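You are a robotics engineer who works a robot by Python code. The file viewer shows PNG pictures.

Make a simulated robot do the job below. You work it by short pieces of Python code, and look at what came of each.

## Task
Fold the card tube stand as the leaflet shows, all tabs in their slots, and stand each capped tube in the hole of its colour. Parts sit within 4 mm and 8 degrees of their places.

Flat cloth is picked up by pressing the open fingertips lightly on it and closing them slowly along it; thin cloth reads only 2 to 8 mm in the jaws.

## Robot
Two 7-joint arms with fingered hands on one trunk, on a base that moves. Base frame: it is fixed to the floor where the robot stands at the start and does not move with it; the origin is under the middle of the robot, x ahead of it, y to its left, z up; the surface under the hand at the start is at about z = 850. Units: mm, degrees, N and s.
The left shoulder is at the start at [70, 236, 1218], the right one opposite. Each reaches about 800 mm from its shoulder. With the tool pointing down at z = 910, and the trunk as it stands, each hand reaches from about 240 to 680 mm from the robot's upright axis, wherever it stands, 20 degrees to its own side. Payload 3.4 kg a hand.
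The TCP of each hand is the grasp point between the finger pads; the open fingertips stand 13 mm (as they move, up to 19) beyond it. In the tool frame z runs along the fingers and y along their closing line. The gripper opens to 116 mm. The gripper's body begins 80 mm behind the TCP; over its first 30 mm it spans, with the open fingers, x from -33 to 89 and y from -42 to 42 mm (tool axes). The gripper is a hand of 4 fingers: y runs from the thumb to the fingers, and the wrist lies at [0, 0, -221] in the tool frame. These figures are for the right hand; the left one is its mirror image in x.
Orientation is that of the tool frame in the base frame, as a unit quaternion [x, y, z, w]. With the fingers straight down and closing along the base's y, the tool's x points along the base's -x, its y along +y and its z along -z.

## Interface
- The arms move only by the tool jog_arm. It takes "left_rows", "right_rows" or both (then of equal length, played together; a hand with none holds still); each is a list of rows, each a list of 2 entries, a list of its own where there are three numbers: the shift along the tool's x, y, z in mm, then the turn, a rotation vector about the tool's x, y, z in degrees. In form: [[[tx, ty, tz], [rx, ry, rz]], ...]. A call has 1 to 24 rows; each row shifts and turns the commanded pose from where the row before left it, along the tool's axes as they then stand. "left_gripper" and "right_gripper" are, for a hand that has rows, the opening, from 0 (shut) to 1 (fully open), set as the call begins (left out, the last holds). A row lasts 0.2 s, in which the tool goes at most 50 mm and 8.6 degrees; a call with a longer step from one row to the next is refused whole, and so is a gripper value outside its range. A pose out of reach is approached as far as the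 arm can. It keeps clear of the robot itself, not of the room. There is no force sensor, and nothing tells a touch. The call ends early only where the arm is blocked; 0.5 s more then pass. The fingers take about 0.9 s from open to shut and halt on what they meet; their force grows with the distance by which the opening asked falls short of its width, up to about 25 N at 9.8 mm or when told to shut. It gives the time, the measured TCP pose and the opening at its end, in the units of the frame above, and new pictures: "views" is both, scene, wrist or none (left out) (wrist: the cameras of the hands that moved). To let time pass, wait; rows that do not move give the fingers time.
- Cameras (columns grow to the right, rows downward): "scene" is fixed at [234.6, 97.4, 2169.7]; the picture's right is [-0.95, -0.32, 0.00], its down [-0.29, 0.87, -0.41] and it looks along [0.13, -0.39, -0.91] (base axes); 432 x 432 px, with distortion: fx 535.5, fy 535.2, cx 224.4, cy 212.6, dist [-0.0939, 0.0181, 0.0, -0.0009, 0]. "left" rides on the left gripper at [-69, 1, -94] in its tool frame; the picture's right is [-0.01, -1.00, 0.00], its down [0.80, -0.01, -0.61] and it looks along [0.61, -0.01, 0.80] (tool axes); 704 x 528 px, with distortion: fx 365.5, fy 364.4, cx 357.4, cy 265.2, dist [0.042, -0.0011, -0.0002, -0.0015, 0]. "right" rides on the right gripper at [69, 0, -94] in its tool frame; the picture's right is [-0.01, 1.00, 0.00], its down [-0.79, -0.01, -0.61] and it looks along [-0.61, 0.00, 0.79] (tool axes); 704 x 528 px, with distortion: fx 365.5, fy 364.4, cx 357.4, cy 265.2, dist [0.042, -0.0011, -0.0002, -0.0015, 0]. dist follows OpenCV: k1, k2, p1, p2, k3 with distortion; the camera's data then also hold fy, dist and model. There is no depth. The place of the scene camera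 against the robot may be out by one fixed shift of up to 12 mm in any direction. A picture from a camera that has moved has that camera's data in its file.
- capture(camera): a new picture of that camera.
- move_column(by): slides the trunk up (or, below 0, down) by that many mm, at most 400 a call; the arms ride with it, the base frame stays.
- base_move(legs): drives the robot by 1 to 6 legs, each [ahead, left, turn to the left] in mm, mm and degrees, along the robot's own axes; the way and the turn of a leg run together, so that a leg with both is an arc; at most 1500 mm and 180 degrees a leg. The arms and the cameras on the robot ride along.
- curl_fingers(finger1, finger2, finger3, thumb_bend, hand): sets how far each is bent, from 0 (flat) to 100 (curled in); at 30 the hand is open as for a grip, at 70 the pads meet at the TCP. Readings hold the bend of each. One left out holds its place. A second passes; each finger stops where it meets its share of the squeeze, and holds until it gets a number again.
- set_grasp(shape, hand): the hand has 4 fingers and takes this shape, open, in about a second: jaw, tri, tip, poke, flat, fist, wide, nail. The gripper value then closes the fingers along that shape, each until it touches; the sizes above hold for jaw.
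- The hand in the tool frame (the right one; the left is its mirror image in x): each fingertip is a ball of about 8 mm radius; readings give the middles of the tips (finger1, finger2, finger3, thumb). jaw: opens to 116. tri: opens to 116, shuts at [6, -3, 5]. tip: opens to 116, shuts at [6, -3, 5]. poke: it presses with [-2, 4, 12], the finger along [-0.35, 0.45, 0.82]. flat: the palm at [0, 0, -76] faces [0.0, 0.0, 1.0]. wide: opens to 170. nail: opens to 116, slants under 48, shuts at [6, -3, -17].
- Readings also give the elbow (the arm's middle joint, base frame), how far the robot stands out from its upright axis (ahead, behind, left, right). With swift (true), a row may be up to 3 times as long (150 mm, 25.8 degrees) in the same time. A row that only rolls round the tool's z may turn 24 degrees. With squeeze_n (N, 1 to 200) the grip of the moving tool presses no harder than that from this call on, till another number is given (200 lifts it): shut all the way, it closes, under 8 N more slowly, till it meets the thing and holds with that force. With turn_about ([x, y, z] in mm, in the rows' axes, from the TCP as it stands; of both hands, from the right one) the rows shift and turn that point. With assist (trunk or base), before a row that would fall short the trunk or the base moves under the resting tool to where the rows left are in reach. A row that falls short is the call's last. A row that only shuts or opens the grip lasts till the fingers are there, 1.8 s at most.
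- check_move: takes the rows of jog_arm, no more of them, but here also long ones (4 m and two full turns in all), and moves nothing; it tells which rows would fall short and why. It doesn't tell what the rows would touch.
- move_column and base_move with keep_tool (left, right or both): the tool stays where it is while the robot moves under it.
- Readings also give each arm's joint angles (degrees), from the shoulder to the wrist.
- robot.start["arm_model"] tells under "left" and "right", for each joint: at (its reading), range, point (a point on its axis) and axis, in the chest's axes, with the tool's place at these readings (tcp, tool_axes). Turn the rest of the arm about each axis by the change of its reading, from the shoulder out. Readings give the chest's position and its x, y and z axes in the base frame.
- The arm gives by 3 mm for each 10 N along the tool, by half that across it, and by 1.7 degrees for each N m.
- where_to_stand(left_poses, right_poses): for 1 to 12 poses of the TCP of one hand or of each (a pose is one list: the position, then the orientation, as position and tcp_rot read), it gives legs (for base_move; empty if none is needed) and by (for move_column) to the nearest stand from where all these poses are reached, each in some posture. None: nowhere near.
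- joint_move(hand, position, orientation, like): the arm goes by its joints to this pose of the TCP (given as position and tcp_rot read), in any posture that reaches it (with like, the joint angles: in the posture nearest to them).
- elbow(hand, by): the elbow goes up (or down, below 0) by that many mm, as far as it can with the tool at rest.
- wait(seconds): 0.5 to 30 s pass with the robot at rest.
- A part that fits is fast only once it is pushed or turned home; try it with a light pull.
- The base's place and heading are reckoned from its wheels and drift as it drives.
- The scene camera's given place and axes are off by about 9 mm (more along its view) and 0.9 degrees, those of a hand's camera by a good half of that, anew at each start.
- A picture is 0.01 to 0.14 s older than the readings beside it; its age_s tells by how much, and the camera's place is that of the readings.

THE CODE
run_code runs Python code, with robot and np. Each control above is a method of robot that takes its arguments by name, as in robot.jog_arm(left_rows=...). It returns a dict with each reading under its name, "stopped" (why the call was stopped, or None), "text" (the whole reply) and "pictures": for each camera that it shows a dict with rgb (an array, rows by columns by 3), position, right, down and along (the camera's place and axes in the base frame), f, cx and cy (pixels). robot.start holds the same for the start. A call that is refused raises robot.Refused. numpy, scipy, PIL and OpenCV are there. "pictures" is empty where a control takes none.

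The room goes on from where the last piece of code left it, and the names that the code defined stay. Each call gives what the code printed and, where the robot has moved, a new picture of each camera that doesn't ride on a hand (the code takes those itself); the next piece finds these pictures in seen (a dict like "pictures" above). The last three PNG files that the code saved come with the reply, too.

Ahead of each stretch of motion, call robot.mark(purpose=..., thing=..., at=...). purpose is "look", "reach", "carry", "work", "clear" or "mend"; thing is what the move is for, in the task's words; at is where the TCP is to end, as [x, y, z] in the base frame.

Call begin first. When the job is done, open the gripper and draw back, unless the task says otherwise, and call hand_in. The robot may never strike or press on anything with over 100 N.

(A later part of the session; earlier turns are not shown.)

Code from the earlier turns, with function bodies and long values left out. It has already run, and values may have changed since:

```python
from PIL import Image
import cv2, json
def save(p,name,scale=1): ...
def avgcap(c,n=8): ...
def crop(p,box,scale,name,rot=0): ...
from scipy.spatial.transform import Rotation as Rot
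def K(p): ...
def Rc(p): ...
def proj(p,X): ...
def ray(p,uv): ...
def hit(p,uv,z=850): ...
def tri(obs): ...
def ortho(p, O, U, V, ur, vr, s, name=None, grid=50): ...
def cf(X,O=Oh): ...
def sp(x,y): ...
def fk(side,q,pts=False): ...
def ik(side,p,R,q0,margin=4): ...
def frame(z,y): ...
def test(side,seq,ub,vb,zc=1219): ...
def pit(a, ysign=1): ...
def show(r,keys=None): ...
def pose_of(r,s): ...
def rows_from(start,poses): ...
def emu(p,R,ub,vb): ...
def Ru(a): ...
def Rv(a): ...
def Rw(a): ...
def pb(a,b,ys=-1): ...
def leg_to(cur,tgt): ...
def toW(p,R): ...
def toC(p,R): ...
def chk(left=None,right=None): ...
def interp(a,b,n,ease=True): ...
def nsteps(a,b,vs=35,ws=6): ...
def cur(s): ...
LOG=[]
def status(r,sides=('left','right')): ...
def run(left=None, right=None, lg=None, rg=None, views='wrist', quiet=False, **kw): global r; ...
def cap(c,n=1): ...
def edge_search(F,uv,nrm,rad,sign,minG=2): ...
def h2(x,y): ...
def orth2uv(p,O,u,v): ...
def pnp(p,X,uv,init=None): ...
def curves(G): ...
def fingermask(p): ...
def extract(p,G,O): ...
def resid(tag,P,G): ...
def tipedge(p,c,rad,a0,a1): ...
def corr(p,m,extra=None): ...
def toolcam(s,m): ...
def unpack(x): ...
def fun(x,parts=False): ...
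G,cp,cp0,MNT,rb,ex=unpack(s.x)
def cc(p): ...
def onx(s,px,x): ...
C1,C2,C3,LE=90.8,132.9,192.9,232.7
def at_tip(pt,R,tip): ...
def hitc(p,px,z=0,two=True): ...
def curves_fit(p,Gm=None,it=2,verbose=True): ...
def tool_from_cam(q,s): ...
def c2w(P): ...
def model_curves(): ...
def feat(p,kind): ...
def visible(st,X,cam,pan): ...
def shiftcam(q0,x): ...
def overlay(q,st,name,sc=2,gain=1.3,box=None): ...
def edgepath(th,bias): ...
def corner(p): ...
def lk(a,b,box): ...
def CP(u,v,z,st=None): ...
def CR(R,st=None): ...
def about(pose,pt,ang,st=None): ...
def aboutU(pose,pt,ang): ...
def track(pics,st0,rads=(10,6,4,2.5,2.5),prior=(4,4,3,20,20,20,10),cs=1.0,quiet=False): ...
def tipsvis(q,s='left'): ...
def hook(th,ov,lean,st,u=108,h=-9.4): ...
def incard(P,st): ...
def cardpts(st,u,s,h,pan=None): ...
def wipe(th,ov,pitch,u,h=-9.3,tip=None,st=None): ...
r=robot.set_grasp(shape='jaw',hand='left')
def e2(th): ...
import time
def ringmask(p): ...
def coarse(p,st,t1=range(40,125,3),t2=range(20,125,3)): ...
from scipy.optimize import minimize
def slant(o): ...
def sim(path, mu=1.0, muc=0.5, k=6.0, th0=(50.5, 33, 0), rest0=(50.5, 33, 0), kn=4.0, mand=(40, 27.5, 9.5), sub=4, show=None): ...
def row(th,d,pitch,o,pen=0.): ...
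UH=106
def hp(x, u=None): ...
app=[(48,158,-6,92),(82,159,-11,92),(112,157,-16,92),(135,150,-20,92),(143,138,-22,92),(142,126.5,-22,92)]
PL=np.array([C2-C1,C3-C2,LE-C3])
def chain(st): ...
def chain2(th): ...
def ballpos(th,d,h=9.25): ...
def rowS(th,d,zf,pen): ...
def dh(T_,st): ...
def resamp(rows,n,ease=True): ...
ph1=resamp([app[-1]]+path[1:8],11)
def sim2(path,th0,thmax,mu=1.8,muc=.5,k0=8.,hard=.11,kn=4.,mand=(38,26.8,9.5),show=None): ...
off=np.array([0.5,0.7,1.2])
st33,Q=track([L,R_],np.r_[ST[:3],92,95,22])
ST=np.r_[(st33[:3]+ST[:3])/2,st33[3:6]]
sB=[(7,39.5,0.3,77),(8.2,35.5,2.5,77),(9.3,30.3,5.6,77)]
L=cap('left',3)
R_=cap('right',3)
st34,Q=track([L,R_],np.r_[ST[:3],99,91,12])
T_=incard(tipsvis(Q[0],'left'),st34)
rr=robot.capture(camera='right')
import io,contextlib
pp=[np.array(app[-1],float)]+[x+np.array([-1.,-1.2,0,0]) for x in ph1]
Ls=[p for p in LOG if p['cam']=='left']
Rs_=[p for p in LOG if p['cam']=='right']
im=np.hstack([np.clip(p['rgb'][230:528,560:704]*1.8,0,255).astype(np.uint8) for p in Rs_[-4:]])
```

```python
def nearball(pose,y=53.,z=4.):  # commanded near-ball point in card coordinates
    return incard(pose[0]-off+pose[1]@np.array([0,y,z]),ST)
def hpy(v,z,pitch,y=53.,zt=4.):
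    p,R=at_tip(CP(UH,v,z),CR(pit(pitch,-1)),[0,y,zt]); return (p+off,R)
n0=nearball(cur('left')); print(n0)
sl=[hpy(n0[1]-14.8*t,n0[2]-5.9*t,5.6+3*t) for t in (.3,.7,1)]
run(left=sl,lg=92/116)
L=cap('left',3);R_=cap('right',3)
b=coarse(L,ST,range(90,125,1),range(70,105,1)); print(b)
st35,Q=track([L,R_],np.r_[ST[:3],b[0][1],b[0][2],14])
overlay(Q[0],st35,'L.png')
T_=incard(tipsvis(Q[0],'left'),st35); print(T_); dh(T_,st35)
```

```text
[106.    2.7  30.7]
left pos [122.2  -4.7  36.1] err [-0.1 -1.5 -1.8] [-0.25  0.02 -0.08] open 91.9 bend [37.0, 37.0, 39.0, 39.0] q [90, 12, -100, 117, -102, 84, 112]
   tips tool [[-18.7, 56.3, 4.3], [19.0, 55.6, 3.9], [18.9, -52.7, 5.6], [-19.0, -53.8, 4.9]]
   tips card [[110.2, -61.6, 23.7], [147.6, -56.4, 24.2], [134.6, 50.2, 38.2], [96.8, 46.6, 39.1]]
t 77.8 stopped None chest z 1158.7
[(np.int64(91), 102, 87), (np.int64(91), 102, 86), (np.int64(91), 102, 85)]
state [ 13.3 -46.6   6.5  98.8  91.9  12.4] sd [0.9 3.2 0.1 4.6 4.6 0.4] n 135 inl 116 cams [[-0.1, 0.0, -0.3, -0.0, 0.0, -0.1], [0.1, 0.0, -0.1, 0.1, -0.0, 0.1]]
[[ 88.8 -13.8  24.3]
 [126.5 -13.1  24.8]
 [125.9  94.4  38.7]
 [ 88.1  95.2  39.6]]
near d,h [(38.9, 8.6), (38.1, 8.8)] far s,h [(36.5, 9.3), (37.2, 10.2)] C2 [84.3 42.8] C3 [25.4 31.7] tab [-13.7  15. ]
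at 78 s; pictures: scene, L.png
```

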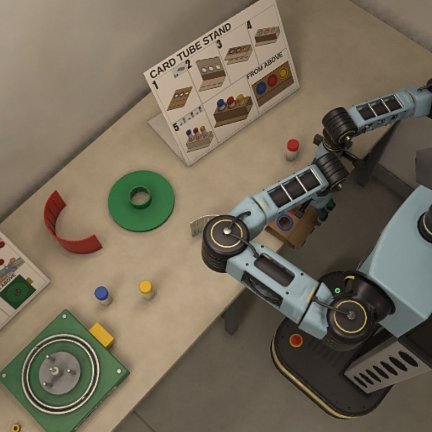

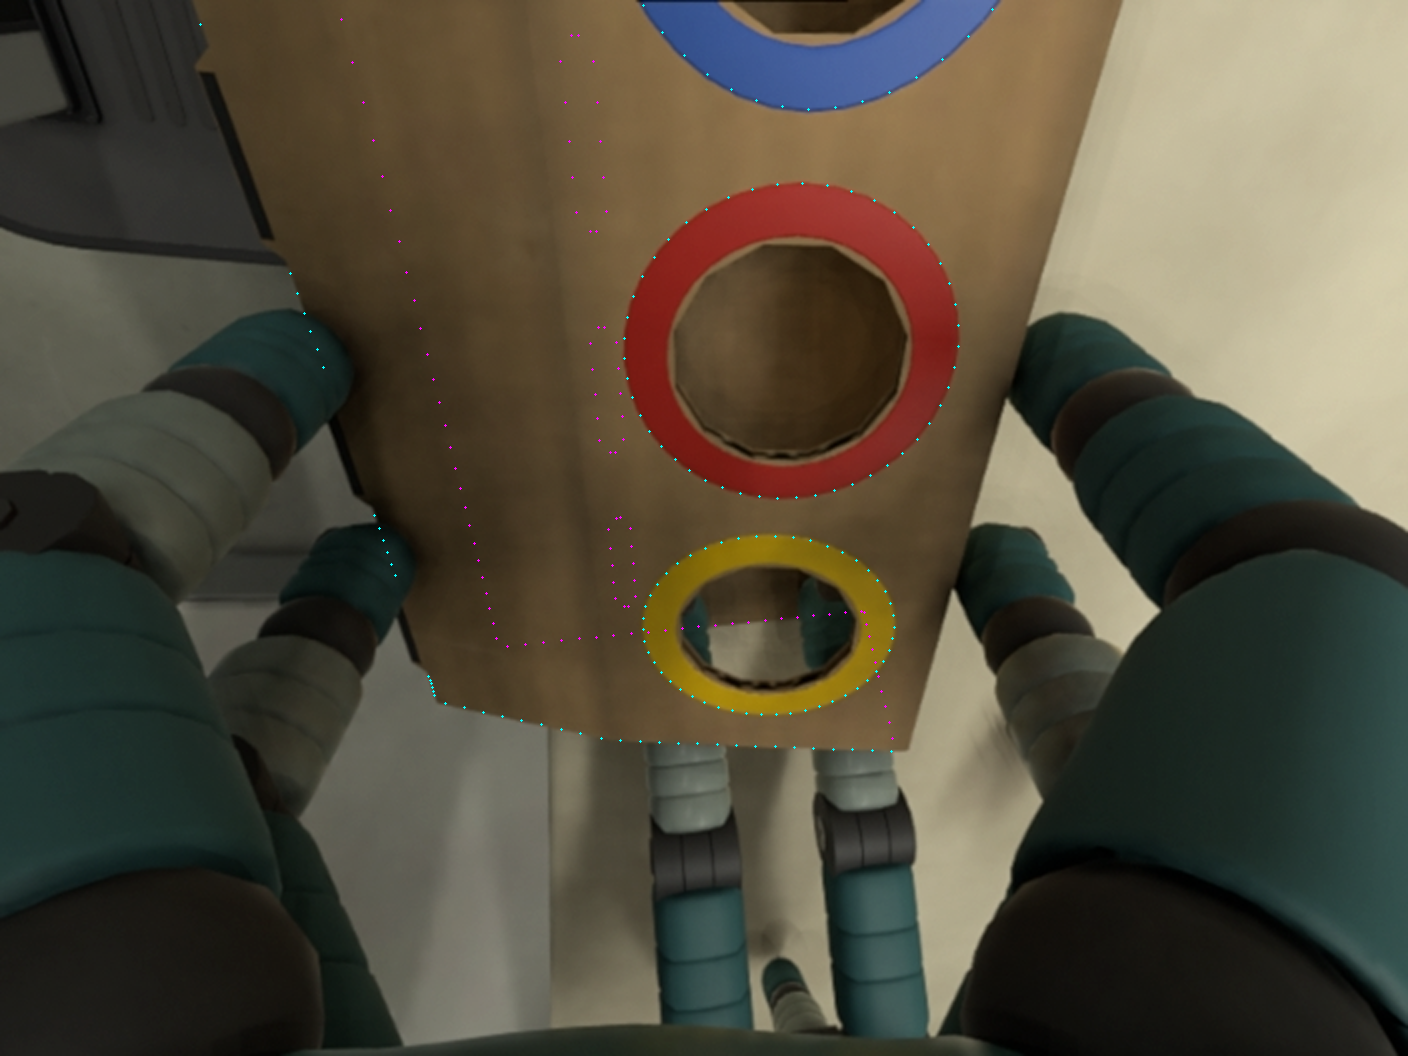

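```python
n0=nearball(cur('left'),56.); print(n0); a0=np.array([-13.5,24.5])
arc=[(-12.7,29.5),(-9.5,33),(-6,32),(-3.5,26),(-1.8,20.5)]
sl=[hpy(n0[1]+v-a0[0],n0[2]+z-a0[1],8.6-np.degrees((z-a0[1])/109),56.) for v,z in arc]
run(left=sl)
L=cap('left',3);R_=cap('right',3)
b=coarse(L,ST,range(75,110,1),range(80,115,1)); print(b)
st36,Q=track([L,R_],np.r_[ST[:3],b[0][1]-2,b[0][2]+3,22])
overlay(Q[0],st36,'L.png')
T_=incard(tipsvis(Q[0],'left'),st36); print(T_); dh(T_,st36)
```

```text
[106.  -15.1  24.4]
left pos [120.3   6.   36.3] err [-0.6 -2.   0.4] [-0.59 -0.15 -0.43] open 91.5 bend [38.0, 38.0, 38.0, 39.0] q [90, 12, -100, 116, -104, 84, 111]
   tips tool [[-19.0, 55.3, 3.2], [18.9, 54.9, 4.2], [18.8, -54.2, 4.8], [-19.0, -53.8, 4.9]]
   tips card [[107.6, -49.7, 23.4], [145.2, -44.9, 22.6], [132.8, 61.9, 41.1], [95.3, 57.3, 40.9]]
t 79.5 stopped None chest z 1157.9
[(np.int64(91), 101, 91), (np.int64(91), 101, 90), (np.int64(91), 101, 89)]
state [ 12.3 -46.1   5.7  98.9  91.9  23. ] sd [0.9 1.4 0.1 2.4 2.4 0.3] n 135 inl 115 cams [[-0.2, 0.1, -0.6, -0.0, -0.0, -0.1], [0.3, -0.1, -0.4, 0.1, -0.0, 0.1]]
[[ 89.7  -4.   23.2]
 [127.6  -3.   22.4]
 [125.9 104.5  41. ]
 [ 88.2 103.6  40.8]]
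near d,h [(29.1, 9.3), (28.7, 8.0)] far s,h [(37.2, 19.7), (37.1, 18.7)] C2 [84.3 42.8] C3 [25.4 31.7] tab [-10.    8.1]
at 79 s; pictures: scene, L.png
```

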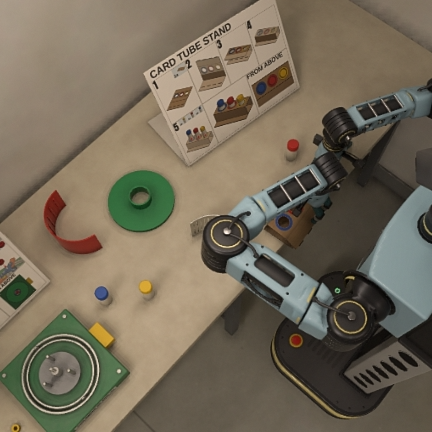

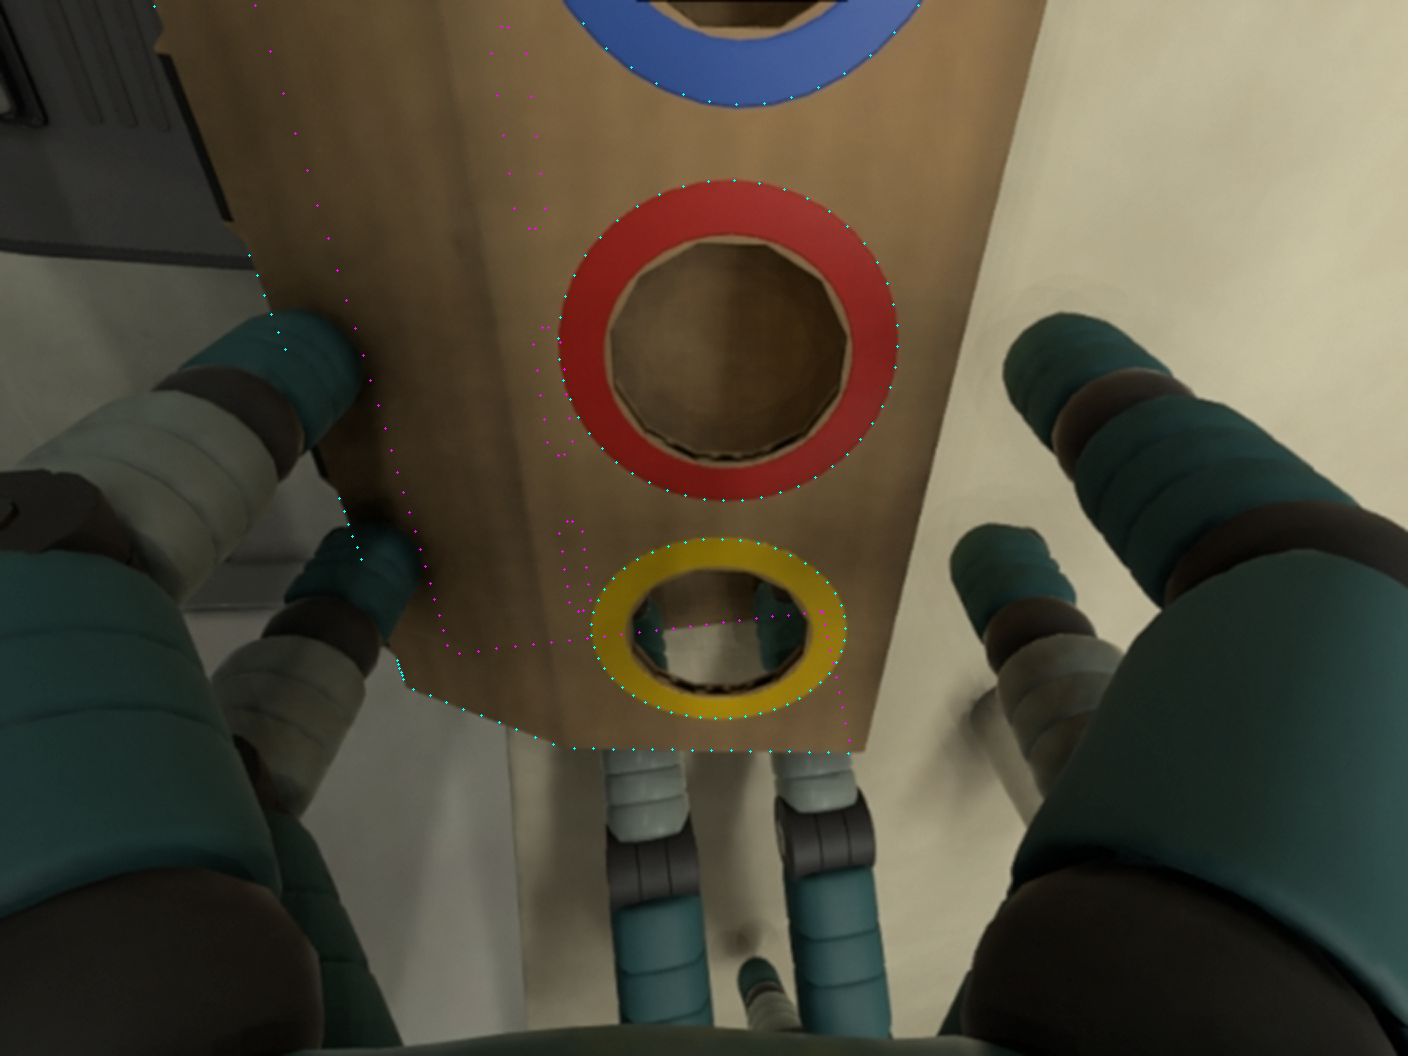

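```python
ST_old=ST.copy()
ax=Rw(st36[2])@np.array([1.,0,0]); piv=CP(160,77,2.5,st36)
def rollR(pose,deg,dz=0.):
    Rr_=Rot.from_rotvec(np.radians(-deg)*ax).as_matrix(); return (piv+Rr_@(pose[0]-piv)+[0,0,dz],Rr_@pose[1])
RH0=cur('right')
Rp=[rollR(RH0,a,-0.7*a/12) for a in (4.5,9,12,12)]
n0=nearball(cur('left'),55.); a0=np.array([-3.5,22.8]); print(n0)
Lp=[hpy(n0[1]+v-a0[0],n0[2]+z-a0[1],p,55.) for v,z,p in ((-1.3,25,9.8),(1.2,26,9),(3.5,25.5,8.6),(5.5,23.7,8.6))]
c=chk(left=Lp,right=Rp)
if 'every row is in reach' in c['text'] and 'short' not in c['text']:
    robot.mark(purpose='work',thing='card tube stand (fold the front wall down)',at=c2w(Lp[-1][0]).tolist())
    run(left=Lp,right=Rp)
    L=cap('left',3);R_=cap('right',3)
    b=coarse(L,st36,range(75,110,1),range(75,110,1)); print(b)
    st37,Q=track([L,R_],np.r_[st36[:3],b[0][1],b[0][2],42])
    overlay(Q[0],st37,'L.png'); overlay(Q[1],st37,'R.png')
    T_=incard(tipsvis(Q[0],'left'),st37); print(T_); dh(T_,st37); print(incard(tipsvis(Q[1],'right'),st37))
```

```text
[106.   -2.4  20.6]
every row is in reach
left fingertips at the last pose, as now bent (base frame): [[197.0, -475.0, 871.0], [187.0, -512.0, 871.0], [290.0, -542.0, 887.0], [301.0, -506.0, 887.0]]
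right fingertips at the last pose, as now bent (base frame): [[208.0, -556.0, 859.0], [243.0, -567.0, 851.0], [191.0, -747.0, 863.0], [156.0, -738.0, 872.0]]
left pos [120.   16.7  35. ] err [ 0.2 -0.7  0.1] [-0.15 -0.02 -0.33] open 91.9 bend [39.0, 38.0, 38.0, 39.0] q [90, 13, -100, 114, -102, 84, 108]
   tips tool [[-18.9, 53.3, 5.8], [18.8, 54.9, 5.1], [18.8, -54.2, 4.8], [-19.0, -53.8, 4.9]]
   tips card [[107.2, -37.0, 21.4], [144.8, -34.3, 21.9], [132.4, 72.8, 38.2], [94.9, 68.1, 38.1]]
right pos [267.7  29.6   2. ] err [-2.2 -0.8  2.9] [ 0.21  1.59 -0.17] open 169.4 bend [3.0, 0.0, 0.0, 0.0] q [53, 47, -66, 116, -105, 105, 148]
   tips tool [[19.4, 90.2, -9.8], [-19.1, 94.5, -14.1], [-19.6, -93.6, -13.0], [18.5, -94.8, -13.6]]
   tips card [[179.7, 2.0, 11.9], [171.0, 39.8, 8.2], [357.7, 62.3, 14.5], [362.9, 25.5, 22.8]]
t 80.9 stopped None chest z 1158.7
[(np.int64(91), 85, 103), (np.int64(91), 84, 105), (np.int64(91), 84, 104)]
state [ 11.6 -47.    5.2  82.8 109.9  19. ] sd [0.8 1.1 0.1 0.3 0.3 0.3] n 142 inl 124 cams [[-0.2, 0.0, 0.2, 0.0, -0.0, -0.0], [0.2, 0.0, -0.2, 0.0, -0.0, 0.0]]
[[ 90.5   9.1  20.9]
 [128.2   8.4  21.4]
 [125.5 116.2  37.6]
 [ 87.7 114.9  37.4]]
near d,h [(28.9, 7.3), (29.2, 8.1)] far s,h [(39.2, 20.7), (38.9, 19.4)] C2 [96.1 43. ] C3 [37.5 29.8] tab [1.3 7.5]
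[[167.9  41.9  13.1]
 [162.5  80.4   9.4]
 [350.5  86.3  15.9]
 [352.5  49.2  24.2]]
at 81 s; pictures: scene, L.png, R.png
```

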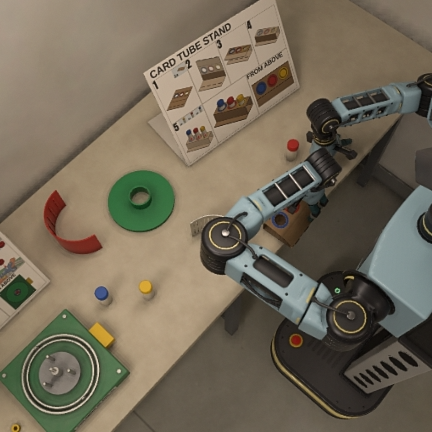

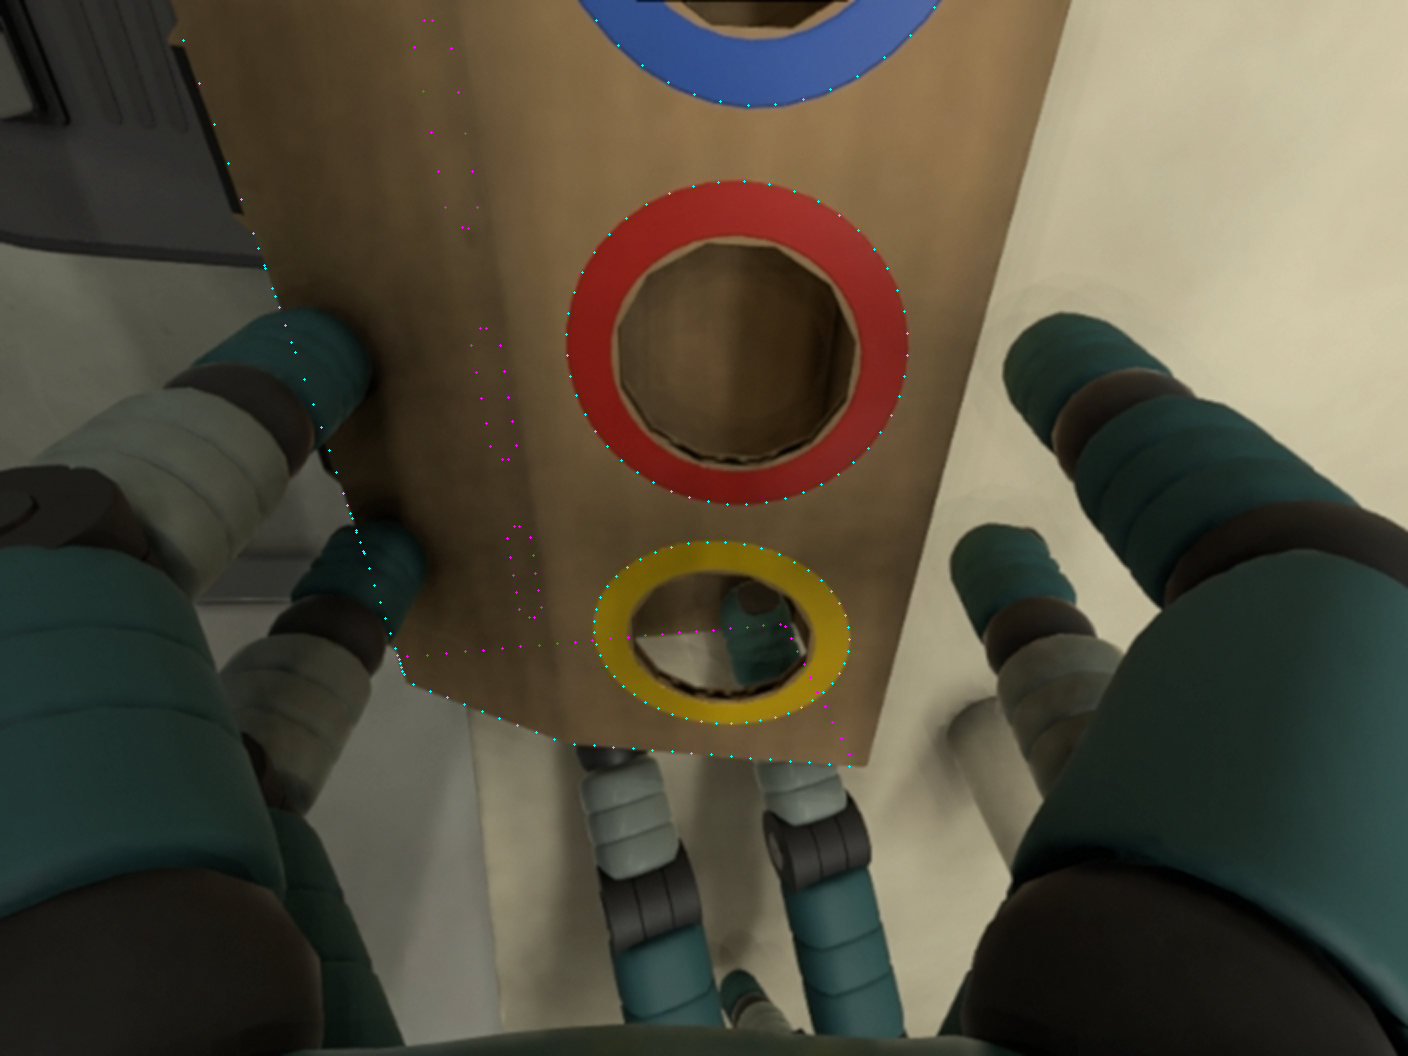

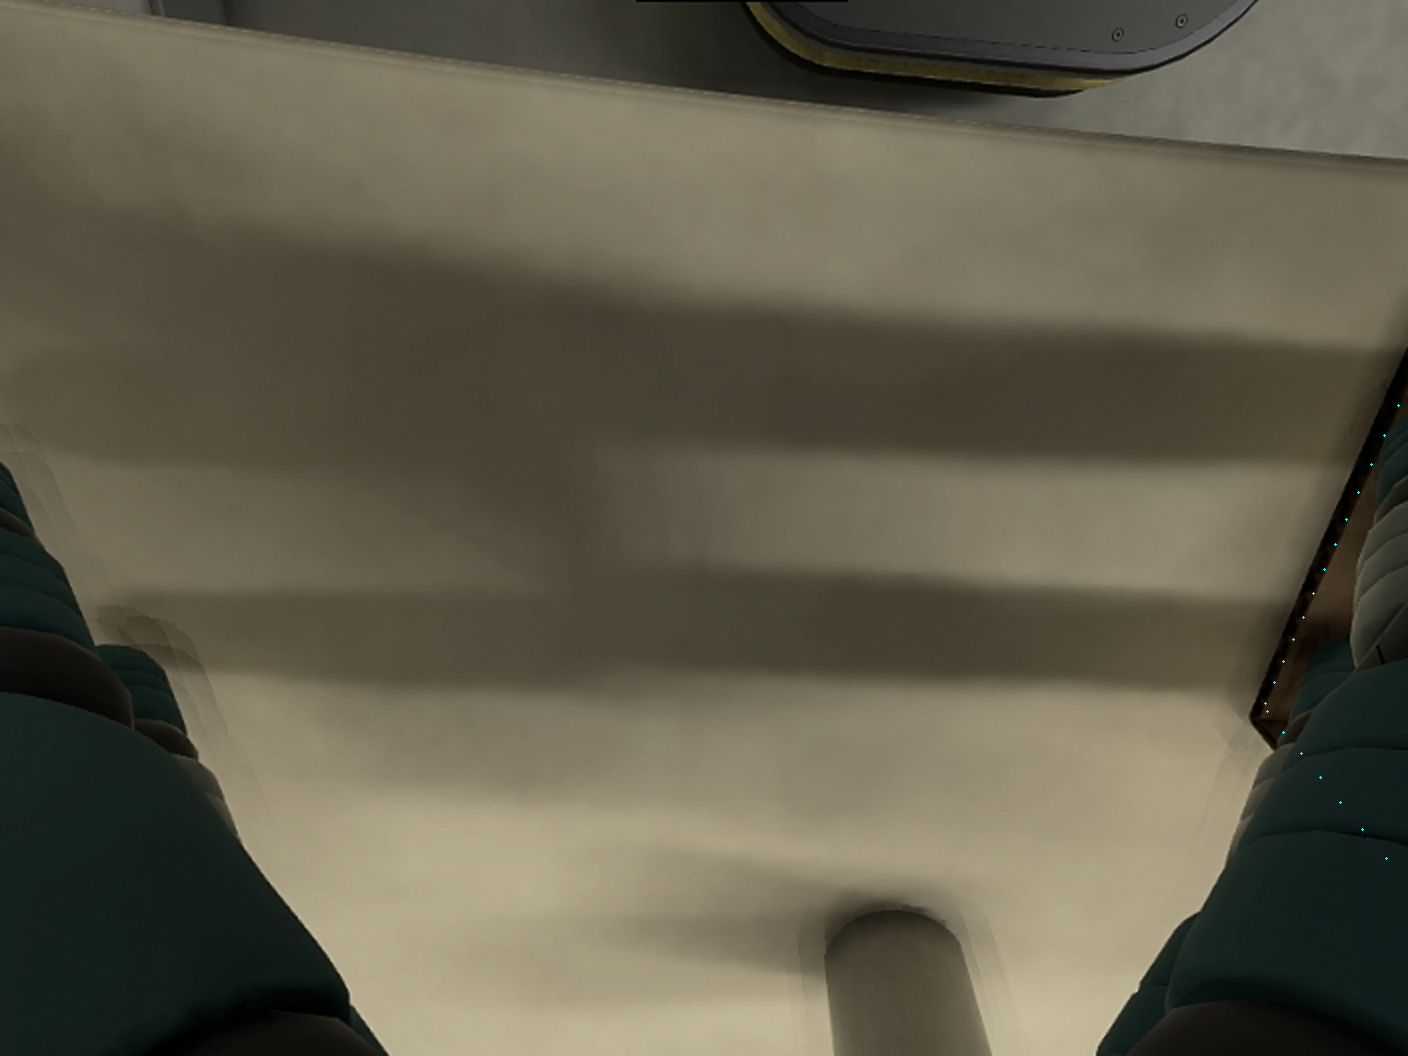

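```python
def sim3(path,th0,thmax,mu=1.,muc=.5,k0=8.,hard=.02,kn=3.,mand=(46,29.5,9.5),km=.35,quiet=False,nsub=10,h0=9.25):
    # rows: near ball v,z, pitch, near y, far y
    th=np.array(th0,float); tm=np.array(thmax,float); anc={}; out=[]; KN={'n':kn,'f':kn,'m':km,'t':10.}
    Ml=lambda t: k0*(t if t<14 else 14+hard*(t-14))
    Wl=lambda t: k0*(t*t/2 if t<14 else 98+14*(t-14)+hard*(t-14)**2/2)
    def Ec(t,m):
        r_=max(0,.5*(m-8)) if m>14 else 0; kk=Ml(max(m,1e-3))/max(m-r_,1e-3)
        return (.5*kk*(t-r_)**2 if t<=m else .5*kk*(m-r_)**2+Wl(t)-Wl(m))*np.pi/180
    def cons(th,nb,fb,an,af):
        P,T,N,f=chain2(th); c={}
        for name,b,i,ang,rad,sg in (('n',nb,2,an,h0,1),('f',fb,0,af,9.25,1),('m',np.array(mand[:2]),1,0,mand[2]+1.25,-1)):
            s=(b-P[i])@T[i]; h=sg*(b-P[i])@N[i]; ex=s-np.clip(s,0,PL[i]); dist=np.hypot(ex,h) if (h>0 or abs(ex)>0) else h
            if name=='m': dist=h
            c[name]=(rad-dist, s+sg*8*(f[i]-ang), s, mu)
        e=P[3]+2.7*T[2]; zb=e[1]-1.25*abs(N[2][1]); vb=e[0]
        floor=2.5 if (-1<vb<29.2 or 31.4<vb<C1) else (0 if vb>0 else -99)
        c['t']=(floor-zb,vb,vb,muc); return c
    Fmax=0
    for j in range(len(path)):
        for t in (np.linspace(0,1,nsub+1)[1:] if j else [1]):
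            x=np.array(path[j])*t+np.array(path[max(j-1,0)])*(1-t); nb=x[:2]; a=np.radians(x[2]); fb=nb+(x[3]+x[4])*np.array([np.cos(a),np.sin(a)])
            an=a+np.radians(slant(2*x[3]-16)); af=a-np.radians(slant(2*x[4]-16)); c=cons(th,nb,fb,an,af)
            for n_ in c:
                if n_ not in anc: anc[n_]=[c[n_][1],{'n':2.5,'m':2.5}.get(n_,0.)]
            Nn={n_:anc[n_][1] for n_ in c}
            for it in range(8):
                def E(th):
                    e=sum(Ec(th[i],tm[i]) for i in range(3))
                    for n_,(pen,s,_,m) in cons(th,nb,fb,an,af).items():
                        e+=.5*KN[n_]*max(pen,0)**2; ds=abs(s-anc[n_][0]); kt=max(KN[n_],2.); lim=m*Nn[n_]/kt
                        e+=.5*kt*ds**2 if ds<lim else kt*lim*(ds-lim/2)
                    return e
                th=minimize(E,th,method='BFGS',options=dict(gtol=1e-4)).x; c=cons(th,nb,fb,an,af)
                Nn={n_:.4*Nn[n_]+.6*KN[n_]*max(c[n_][0],0) for n_ in c}
            tm=np.maximum(tm,th); fr={}
            for n_,(pen,s,_,m) in c.items():
                kt=max(KN[n_],2.); Nf=KN[n_]*max(pen,0); lim=m*Nf/kt; ds=np.clip(s-anc[n_][0],-lim,lim); anc[n_]=[s-ds,Nf]; fr[n_]=(Nf,kt*ds)
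            Fmax=max(Fmax,np.hypot(*fr['n']))
        P,T,N,f=chain2(th); e=P[3]+2.7*T[2]; out.append((th.copy(),c['n'][2],fr,e,P[2],fb))
        if not quiet or j==len(path)-1: print(j,np.round(path[j],1),'th',th.round(0),'d %.1f'%c['n'][2],'C3',P[2].round(1),'tab',e.round(1),'fb',fb.round(1),' '.join('%s %.1f/%.1f'%(n_,*v) for n_,v in fr.items() if v[0]>0.01),'Fmax %.1f'%Fmax)
    return out
th0=st37[3:6]; b0=ballpos(th0,29,8.4); print(b0); tmx=(104.6,110,23)
def pth(dv,dz,slide):
    s=b0+slide*np.array([-.85,-.53]); e=s+[dv,dz]; pz=lambda b,sep,zf=39.: np.degrees(np.arcsin((zf-b[1])/sep))
    P=[np.r_[b0,8.6,54,54],np.r_[s,pz(s,108,40),54,54],np.r_[e,pz(e,108,43),54,54]]
    p=P[-1][2]; sep=(100.2-e[0])/np.cos(np.radians(p))
    P+=[np.r_[e,p,54,(54+sep-54)/2],np.r_[e,p,54,sep-54]]
    return P
for slide,dv,dz in ((0,4,-2),(6.5,6,-2),(10,7,-1.5)):
    for mu,muc in ((.6,.5),(.8,.5),(1.1,.5)):
        print('slide',slide,'mu',mu); sim3(pth(dv,dz,slide),th0,tmx,mu=mu,muc=muc,quiet=(mu!=.8))
```

```text
[ 8.43216385 21.77843878]
slide 0 mu 0.6
4 [12.4 19.8 12.4 54.  35.9] th [ 86. 103.  39.] d 25.8 C3 [34.7 34.3] tab [5.9 3. ] fb [100.2  39.1] n 8.1/-3.1 f 8.4/-3.6 m 1.5/-0.9 t 3.2/0.2 Fmax 8.7
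slide 0 mu 0.8
0 [ 8.4 21.8  8.6 54.  54. ] th [ 83. 109.  20.] d 29.0 C3 [37.3 30.3] tab [1.4 7.6] fb [115.2  37.9] n 3.2/0.1 m 2.8/-0.2 Fmax 3.2
1 [ 8.4 21.8  9.7 54.  54. ] th [ 83. 109.  20.] d 29.0 C3 [37.4 30.4] tab [1.4 7.7] fb [114.9  40. ] n 3.2/-0.0 m 2.8/-0.0 Fmax 3.2
2 [12.4 19.8 12.4 54.  54. ] th [ 80. 112.  26.] d 27.9 C3 [39.4 30.6] tab [5.7 4.6] fb [117.9  43. ] n 4.1/-2.4 m 2.9/2.3 Fmax 4.8
3 [12.4 19.8 12.4 54.  44.9] th [ 80. 112.  26.] d 27.9 C3 [39.4 30.6] tab [5.7 4.6] fb [109.1  41.1] n 4.1/-2.4 m 2.9/2.3 Fmax 4.8
4 [12.4 19.8 12.4 54.  35.9] th [ 86. 102.  41.] d 26.0 C3 [34.6 35. ] tab [6.5 3. ] fb [100.2  39.1] n 7.9/-3.4 f 8.3/-3.3 m 1.3/-1.1 t 2.8/0.6 Fmax 8.6
slide 0 mu 1.1
4 [12.4 19.8 12.4 54.  35.9] th [ 85. 103.  40.] d 26.1 C3 [34.7 34.8] tab [6.5 3.1] fb [100.2  39.1] n 7.8/-3.4 f 8.6/-2.9 m 1.4/-1.5 t 2.6/0.6 Fmax 8.5
slide 6.5 mu 0.6
4 [ 8.9 16.3 14.3 54.  40.2] th [ 87. 100.  46.] d 31.1 C3 [33.6 36.5] tab [7.4 3. ] fb [100.2  39.6] n 6.7/-2.4 f 6.1/-3.7 m 0.8/-0.5 t 2.4/1.0 Fmax 7.1
slide 6.5 mu 0.8
0 [ 8.4 21.8  8.6 54.  54. ] th [ 83. 109.  20.] d 29.0 C3 [37.3 30.3] tab [1.4 7.6] fb [115.2  37.9] n 3.2/0.1 m 2.8/-0.2 Fmax 3.2
1 [ 2.9 18.3 11.6 54.  54. ] th [ 84. 108.  20.] d 34.5 C3 [36.5 29.9] tab [0.7 7. ] fb [108.7  40. ] n 2.6/2.1 m 2.9/-2.1 Fmax 3.6
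2 [ 8.9 16.3 14.3 54.  54. ] th [ 81. 109.  32.] d 32.3 C3 [38.2 32.1] tab [6.8 3.5] fb [113.6  43. ] n 3.6/-1.7 m 2.4/1.9 Fmax 3.9
3 [ 8.9 16.3 14.3 54.  47.1] th [ 81. 109.  32.] d 32.3 C3 [38.2 32.1] tab [6.8 3.5] fb [106.9  41.3] n 3.6/-1.7 m 2.4/1.9 Fmax 3.9
4 [ 8.9 16.3 14.3 54.  40.2] th [ 87. 100.  44.] d 30.9 C3 [33.8 35.9] tab [6.9 3. ] fb [100.2  39.6] n 7.1/-2.3 f 6.5/-3.2 m 1.0/-0.8 t 2.9/1.0 Fmax 7.5
slide 6.5 mu 1.1
4 [ 8.9 16.3 14.3 54.  40.2] th [ 86. 102.  41.] d 30.6 C3 [34.2 34.9] tab [6.1 3. ] fb [100.2  39.6] n 7.6/-2.1 f 7.2/-3.1 m 1.3/-1.4 t 3.3/0.9 Fmax 7.9
slide 10 mu 0.6
4 [ 6.9 15.  15.  54.  42.6] th [87. 99. 46.] d 33.3 C3 [33.2 36.8] tab [7.3 3.1] fb [100.2  40. ] n 5.2/-2.4 f 5.2/-3.1 m 0.7/-0.4 t 1.4/0.7 Fmax 5.8
slide 10 mu 0.8
0 [ 8.4 21.8  8.6 54.  54. ] th [ 83. 109.  20.] d 29.0 C3 [37.3 30.3] tab [1.4 7.6] fb [115.2  37.9] n 3.2/0.1 m 2.8/-0.2 Fmax 3.2
1 [-0.1 16.5 12.6 54.  54. ] th [ 84. 108.  21.] d 38.0 C3 [36.4 30.2] tab [0.8 7. ] fb [105.3  40. ] n 2.5/2.0 m 2.8/-2.0 Fmax 3.6
2 [ 6.9 15.  15.  54.  54. ] th [ 80. 109.  34.] d 35.9 C3 [38.7 33.4] tab [7.6 4.5] fb [111.2  43. ] n 3.2/-1.4 m 2.0/1.6 Fmax 3.6
3 [ 6.9 15.  15.  54.  48.3] th [ 81. 107.  37.] d 35.5 C3 [37.8 34.2] tab [7.7 4.3] fb [105.7  41.5] n 3.3/-1.7 f 1.9/-1.2 m 1.7/0.1 Fmax 3.7
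4 [ 6.9 15.  15.  54.  42.6] th [87. 98. 49.] d 33.7 C3 [33.  37.9] tab [8.4 3.2] fb [100.2  40. ] n 3.8/-2.8 f 4.9/-3.9 m 0.4/-0.3 t 0.3/0.1 Fmax 4.7
slide 10 mu 1.1
4 [ 6.9 15.  15.  54.  42.6] th [87. 99. 47.] d 33.5 C3 [33.2 37.1] tab [7.7 3.2] fb [100.2  40. ] n 4.6/-2.6 f 5.3/-3.3 m 0.6/-0.7 t 0.9/0.5 Fmax 5.3
at 81 s; pictures: none, as the robot has not moved
```

```python
def pth2(dv,dz,p):
    e=b0+[dv,dz]; c_,s_=np.cos(np.radians(p)),np.sin(np.radians(p)); sep=(98.8-e[0])/c_; yf=sep-54
    P=[np.r_[b0,8.6,54,54],np.r_[e,p,54,54],np.r_[e,p,54,(54+yf)/2],np.r_[e,p,54,(54+3*yf)/4],np.r_[e,p,54,yf]]
    dy=(23.5-e[0])/c_
    for t in (.5,1): P.append(np.r_[e+t*dy*np.array([c_,s_]),p,54-t*dy,yf])
    return P
for dv,dz,p in ((6,-1.5,13),(6,0,12),(9,-1,13)):
    for mu,mand in ((.6,(46,10,9.5)),(.9,(46,10,9.5)),(.9,(46,29.5,9.5))):
        print(dv,dz,'mu',mu,mand); sim3(pth2(dv,dz,p),th0,tmx,mu=mu,mand=mand,quiet=(mu!=.9 or mand[1]>20))
```

```text
6 -1.5 mu 0.6 (46, 10, 9.5)
6 [23.5 22.4 13.  44.7 32.6] th [ 91. 112.  10.] d 8.2 C3 [34.8 20. ] tab [-1. -3.] fb [98.8 39.8] n 3.5/-2.1 f 1.6/-0.9 Fmax 5.4
6 -1.5 mu 0.9 (46, 10, 9.5)
0 [ 8.4 21.8  8.6 54.  54. ] th [ 82. 112.  14.] d 29.4 C3 [38.4 27.9] tab [1.  7.9] fb [115.2  37.9] n 1.5/-0.4 Fmax 1.6
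1 [14.4 20.3 13.  54.  54. ] th [ 73. 121.  14.] d 29.8 C3 [44.8 26.7] tab [7.4 6.6] fb [119.7  44.6] n 1.6/-0.8 Fmax 1.8
2 [14.4 20.3 13.  54.  43.3] th [ 77. 119.  14.] d 27.3 C3 [42.5 26.1] tab [5.5 5.3] fb [109.2  42.2] n 1.7/-1.6 f 0.9/-0.8 Fmax 2.3
3 [14.4 20.3 13.  54.  37.9] th [ 83. 115.  13.] d 23.4 C3 [38.8 24.9] tab [2.1 3.5] fb [104.  41.] n 2.8/-2.5 f 3.2/-2.1 t 1.1/-0.5 Fmax 3.7
4 [14.4 20.3 13.  54.  32.6] th [ 91. 110.  11.] d 17.7 C3 [34.  22.2] tab [-2.1 -0.2] fb [98.8 39.8] n 1.6/-1.5 f 2.0/-1.8 Fmax 7.1
5 [19.  21.3 13.  49.3 32.6] th [ 91. 111.  11.] d 13.0 C3 [34.6 21. ] tab [-1.3 -1.8] fb [98.8 39.8] n 1.8/-1.6 f 2.2/-1.8 Fmax 7.1
6 [23.5 22.4 13.  44.7 32.6] th [ 91. 112.  10.] d 8.5 C3 [34.8 20.4] tab [-1.  -2.5] fb [98.8 39.8] n 4.5/-4.1 f 2.2/-1.8 Fmax 7.1
6 -1.5 mu 0.9 (46, 29.5, 9.5)
6 [23.5 22.4 13.  44.7 32.6] th [89. 89. 90.] d 23.2 C3 [31.7 45.3] tab [30.4  2.8] fb [98.8 39.8] n 5.3/-0.7 f 6.1/-5.2 Fmax 11.7
6 0 mu 0.6 (46, 10, 9.5)
6 [23.5 23.7 12.  44.7 32.3] th [ 91. 111.   9.] d 7.7 C3 [34.6 20.4] tab [-1.5 -2. ] fb [98.8 39.7] n 1.8/-1.1 f 1.7/-0.9 Fmax 2.8
6 0 mu 0.9 (46, 10, 9.5)
0 [ 8.4 21.8  8.6 54.  54. ] th [ 82. 112.  14.] d 29.4 C3 [38.4 27.9] tab [1.  7.9] fb [115.2  37.9] n 1.5/-0.4 Fmax 1.6
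1 [14.4 21.8 12.  54.  54. ] th [ 73. 121.  14.] d 29.8 C3 [44.9 27.7] tab [7.1 8.2] fb [120.1  44.2] n 1.6/-0.9 Fmax 1.8
2 [14.4 21.8 12.  54.  43.1] th [ 77. 118.  14.] d 27.1 C3 [42.4 27. ] tab [5.  6.8] fb [109.4  42. ] n 1.7/-1.5 f 0.9/-0.8 Fmax 2.3
3 [14.4 21.8 12.  54.  37.7] th [ 84. 114.  12.] d 22.4 C3 [38.2 25.3] tab [1.3 4.3] fb [104.1  40.8] n 1.7/-1.5 f 1.4/-1.3 Fmax 2.3
4 [14.4 21.8 12.  54.  32.3] th [ 87. 111.  11.] d 20.1 C3 [36.  24.3] tab [-1.   3.4] fb [98.8 39.7] n 2.5/-2.3 f 9.7/-2.5 Fmax 3.4
5 [19.  22.7 12.  49.4 32.3] th [ 91. 110.  10.] d 12.6 C3 [34.2 21.9] tab [-2.1 -0.2] fb [98.8 39.7] n 1.8/-1.6 f 2.2/-1.9 Fmax 3.4
6 [23.5 23.7 12.  44.7 32.3] th [ 91. 112.   9.] d 7.9 C3 [34.8 20.6] tab [-1.4 -1.8] fb [98.8 39.7] n 1.9/-1.7 f 2.3/-1.9 Fmax 3.4
6 0 mu 0.9 (46, 29.5, 9.5)
6 [23.5 23.7 12.  44.7 32.3] th [89. 88. 91.] d 23.1 C3 [31.8 46.5] tab [30.3  4. ] fb [98.8 39.7] n 5.4/-0.7 f 6.2/-5.5 Fmax 8.8
9 -1 mu 0.6 (46, 10, 9.5)
6 [23.5 22.2 13.  47.8 29.5] th [ 91. 112.  10.] d 8.3 C3 [34.7 20. ] tab [-1. -3.] fb [98.8 39.6] n 4.0/-2.4 f 1.6/-1.0 Fmax 6.3
9 -1 mu 0.9 (46, 10, 9.5)
0 [ 8.4 21.8  8.6 54.  54. ] th [ 82. 112.  14.] d 29.4 C3 [38.4 27.9] tab [1.  7.9] fb [115.2  37.9] n 1.5/-0.4 Fmax 1.6
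1 [17.4 20.8 13.  54.  54. ] th [ 68. 125.  14.] d 29.8 C3 [47.9 26.8] tab [10.2  7.2] fb [122.7  45.1] n 1.7/-1.1 Fmax 2.0
2 [17.4 20.8 13.  54.  41.8] th [ 75. 121.  13.] d 25.6 C3 [44.  25.6] tab [6.9 5. ] fb [110.7  42.3] n 1.7/-1.5 f 0.9/-0.8 Fmax 2.4
3 [17.4 20.8 13.  54.  35.6] th [ 81. 117.  12.] d 21.5 C3 [40.1 24.3] tab [3.1 3.4] fb [104.8  40.9] n 3.5/-3.2 f 4.4/-3.1 t 1.8/-0.9 Fmax 4.8
4 [17.4 20.8 13.  54.  29.5] th [ 91. 111.  11.] d 14.6 C3 [34.4 21.2] tab [-1.5 -1.5] fb [98.8 39.6] n 1.6/-1.5 f 2.1/-1.9 Fmax 7.6
5 [20.5 21.5 13.  50.9 29.5] th [ 91. 112.  10.] d 11.5 C3 [34.8 20.4] tab [-1.  -2.5] fb [98.8 39.6] n 1.9/-1.7 f 2.2/-1.9 Fmax 7.6
6 [23.5 22.2 13.  47.8 29.5] th [ 91. 112.  10.] d 8.6 C3 [34.8 20.4] tab [-1.  -2.5] fb [98.8 39.6] n 5.0/-4.5 f 2.2/-1.9 Fmax 7.6
9 -1 mu 0.9 (46, 29.5, 9.5)
6 [23.5 22.2 13.  47.8 29.5] th [89. 90. 89.] d 22.6 C3 [31.7 44.5] tab [30.2  2. ] fb [98.8 39.6] n 5.5/-0.9 f 6.2/-5.6 Fmax 12.5
at 81 s; pictures: none, as the robot has not moved
```

```python
def pth3(slide,dv,dz,zf=39.):
    s=b0+slide*np.array([-.85,-.53]); e=s+[dv,dz]; p=np.degrees(np.arctan2(zf-e[1],101-e[0])); c_=np.cos(np.radians(p)); yf=(101.-e[0])/c_-54
    P=[np.r_[b0,8.6,54,54]]
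    if slide: P.append(np.r_[s,(8.6+p)/2,54,54])
    P+=[np.r_[e,p,54,54],np.r_[e,p,54,(54+yf)/2],np.r_[e,p,54,yf]]
    return P
t0=time.time()
for slide,dv,dz in ((0,6,-3.5),(0,9,-4),(5,7,-2.5),(5,10,-3),(8,8,-2),(8,11,-2.5),(10,10,-2)):
    res=[]
    for mu,muc,mz,ez in ((.6,.4,10,0),(.9,.5,10,1),(.9,.5,10,-1),(.6,.4,29.5,1),(.9,.5,29.5,1),(1.3,.6,29.5,-1)):
        P=pth3(slide,dv,dz+ez)
        with contextlib.redirect_stdout(io.StringIO()) as f_:
            if mz<20:
                i0=2 if slide else 1
                o=sim3(P[:i0+1],th0,tmx,mu=mu,muc=muc,nsub=6); o=sim3(P[i0:],o[-1][0],np.maximum(tmx,o[-1][0]),mu=mu,muc=muc,mand=(46,10,9.5),nsub=8)
            else: o=sim3(P,th0,tmx,mu=mu,muc=muc,nsub=8)
        res.append('th%d/%d d%d tv%d F%s'%(o[-1][0][0],o[-1][0][2],o[-1][1],o[-1][3][0],f_.getvalue().split()[-1]))
    print(slide,dv,dz,' | '.join(res))
print(time.time()-t0)
```

```text
0 6 -3.5 th83/15 d24 tv2 F9.7 | th83/33 d25 tv6 F10.3 | th82/27 d26 tv5 F12.1 | th84/43 d26 tv8 F10.4 | th84/43 d26 tv8 F10.3 | th83/35 d26 tv6 F14.2
0 9 -4 th82/41 d25 tv9 F16.2 | th82/45 d25 tv10 F14.7 | th82/40 d26 tv9 F17.1 | th83/49 d25 tv11 F14.2 | th83/49 d25 tv11 F14.4 | th82/41 d26 tv9 F17.8
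5 7 -2.5 th84/37 d29 tv6 F9.7 | th84/36 d28 tv6 F8.6 | th83/31 d29 tv5 F10.7 | th85/46 d29 tv8 F7.5 | th85/43 d29 tv7 F8.0 | th84/32 d29 tv5 F12.2
5 10 -3 th84/48 d29 tv10 F12.7 | th84/46 d28 tv9 F11.8 | th83/42 d29 tv9 F14.7 | th84/53 d29 tv12 F10.2 | th84/49 d28 tv10 F11.4 | th83/36 d28 tv7 F16.8
8 8 -2 th85/42 d31 tv7 F8.3 | th84/39 d30 tv6 F7.7 | th85/44 d32 tv8 F8.7 | th85/46 d31 tv8 F6.4 | th85/49 d31 tv9 F5.5 | th84/39 d32 tv6 F10.4
8 11 -2.5 th85/55 d31 tv12 F8.9 | th85/52 d30 tv11 F9.4 | th84/51 d32 tv11 F11.7 | th85/58 d31 tv13 F6.3 | th85/56 d31 tv12 F7.5 | th84/46 d31 tv9 F13.7
10 10 -2 th85/49 d32 tv9 F8.0 | th85/46 d31 tv8 F7.9 | th85/51 d33 tv10 F7.9 | th85/51 d32 tv10 F6.1 | th86/56 d32 tv12 F4.6 | th85/48 d33 tv9 F9.8
41.864644289016724
at 81 s; pictures: none, as the robot has not moved
```

```python
n0=nearball(cur('left'),54.); print(n0)
mv=[(-4,-2.8,10.3),(-7.6,-5,11.9),(-7.2,-5,12.1),(-2.5,-5.7,13.6),(2.4,-6.3,15.1)]
Lp=[hpy(n0[1]+a,n0[2]+b_,p,54.) for a,b_,p in mv]
run(left=Lp)
L=cap('left',3);R_=cap('right',3)
b=coarse(L,st37,range(65,95,1),range(95,130,1)); print(b)
st38,Q=track([L,R_],np.r_[st37[:3],b[0][1],b[0][2],28])
overlay(Q[0],st38,'L.png')
T_=incard(tipsvis(Q[0],'left'),st38); print(T_); dh(T_,st38); print(incard(tipsvis(Q[1],'right'),st38))
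```

```text
[106.    7.6  21.6]
left pos [119.8  16.5  35.2] err [ 0.2 -1.6  0.8] [-0.27 -0.17 -0.44] open 92.1 bend [37.0, 37.0, 38.0, 39.0] q [91, 12, -102, 117, -108, 85, 114]
   tips tool [[-19.0, 55.9, 5.7], [19.5, 56.5, 4.7], [18.8, -54.2, 4.8], [-19.0, -53.8, 4.9]]
   tips card [[107.0, -37.9, 15.4], [145.3, -34.3, 16.3], [132.4, 71.9, 44.5], [94.9, 67.3, 44.2]]
t 82.5 stopped None chest z 1158.8
[(np.int64(89), 82, 107), (np.int64(89), 82, 106), (np.int64(89), 81, 113)]
state [ 10.4 -41.7   3.   87.2 106.5  21.8] sd [0.8 1.  0.1 0.3 0.2 0.3] n 143 inl 122 cams [[0.1, -0.3, -0.6, -0.0, -0.1, -0.0], [-0.0, -0.0, 0.0, 0.0, 0.0, 0.0]]
[[ 93.8   2.7  15.1]
 [132.3   4.2  16. ]
 [125.  111.   43.9]
 [ 87.3 108.4  43.6]]
near d,h [(34.1, 7.2), (32.3, 7.0)] far s,h [(43.6, 18.1), (43.2, 15.5)] C2 [92.9 43.3] C3 [34.6 29.1] tab [-0.   4.4]
[[166.   40.7  13.7]
 [160.5  77.8   8.3]
 [350.1  91.   14. ]
 [353.5  53.9  22.3]]
at 83 s; pictures: scene, L.png
```

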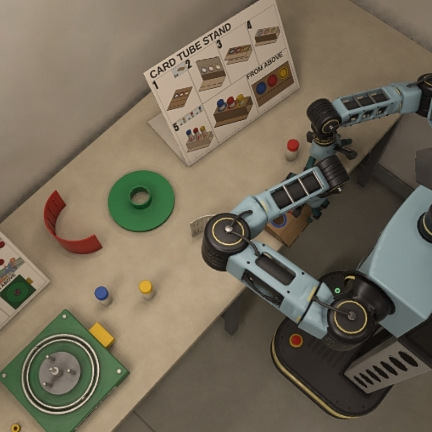

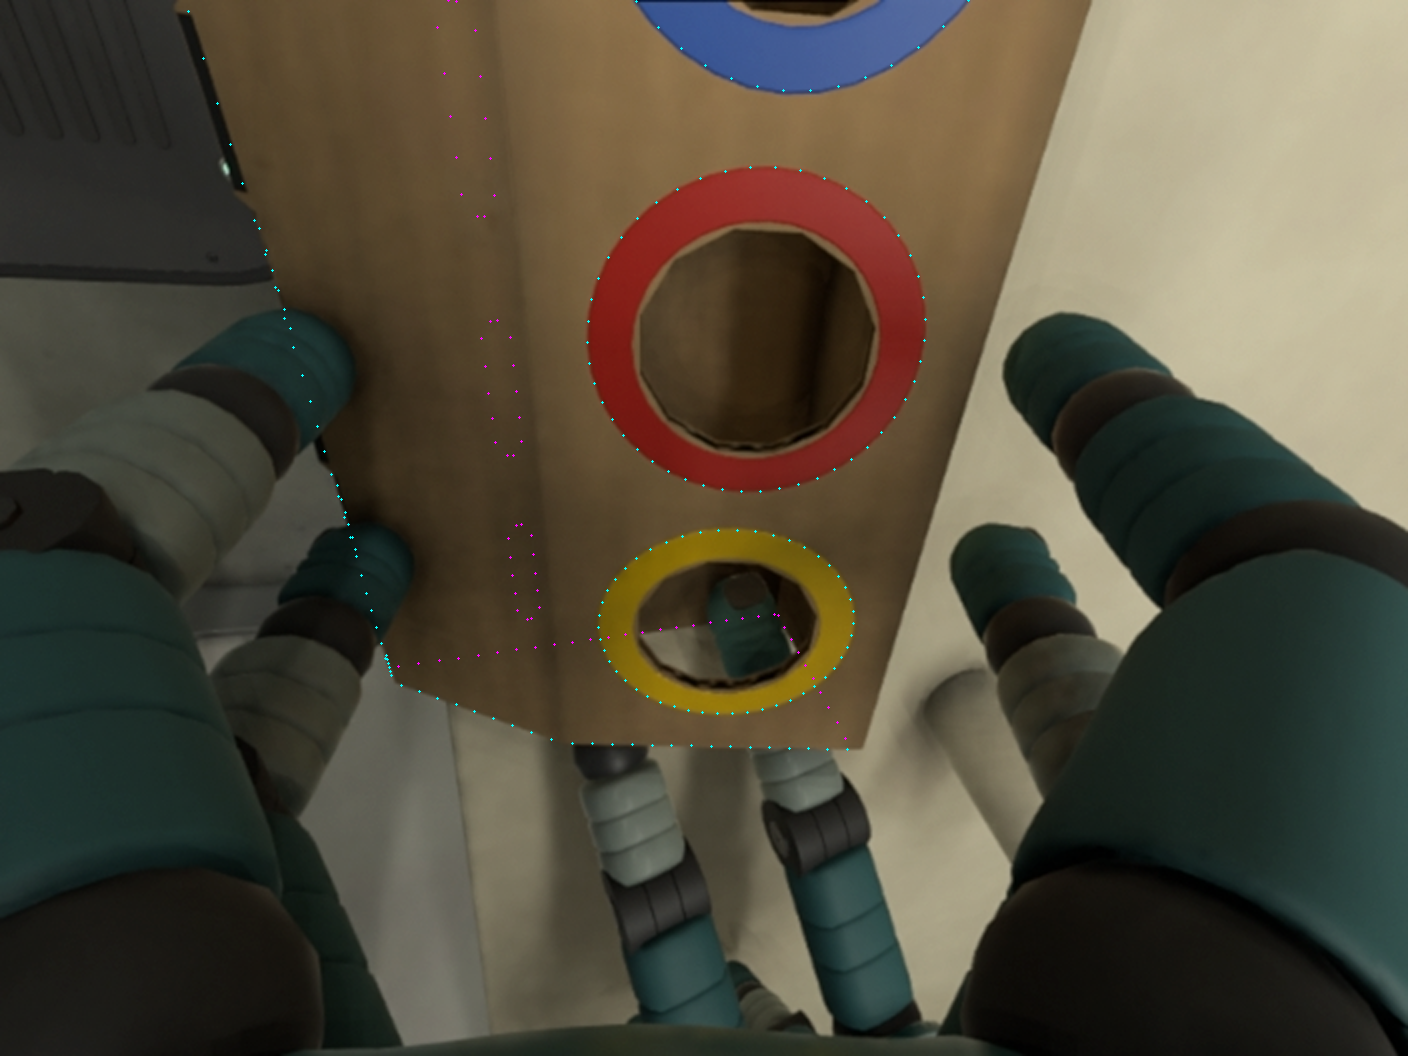

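```python
def drawl(q,segs,box,sc,name,gain=2.0):
    im=np.clip(q['rgb'][box[1]:box[3],box[0]:box[2]]*float(gain),0,255).astype(np.uint8); im=cv2.resize(im,None,fx=sc,fy=sc,interpolation=cv2.INTER_CUBIC)
    for X,col in segs:
        for x,y in (proj(q,c2w(X))-box[:2]+.5)*sc-.5:
            if abs(x)<9000 and abs(y)<9000: cv2.circle(im,(int(round(x)),int(round(y))),1,col,-1)
    if name: Image.fromarray(im).save(name)
    return im
us=np.linspace(0,G['Wd'],60)
def segs(st): return [(cardpts(st,us,C1-1.25,1.25,0),(0,255,255)),(cardpts(st,us,0,1.25,0),(255,0,255)),(cardpts(st,us,LE,-1.25,3),(0,255,0)),(cardpts(st,us,LE+2.7,-1.25,3),(255,255,0))]
drawl(Q[0],segs(st38),(290,90,460,370),4,'a.png',2.5)
drawl(Q[0],segs(st38),(70,0,230,360),4,'b.png',2.)
S=cap('scene',8); crop(S,(250,170,350,260),10,'c.png')
```

```text
at 83 s; pictures: a.png, b.png, c.png
```

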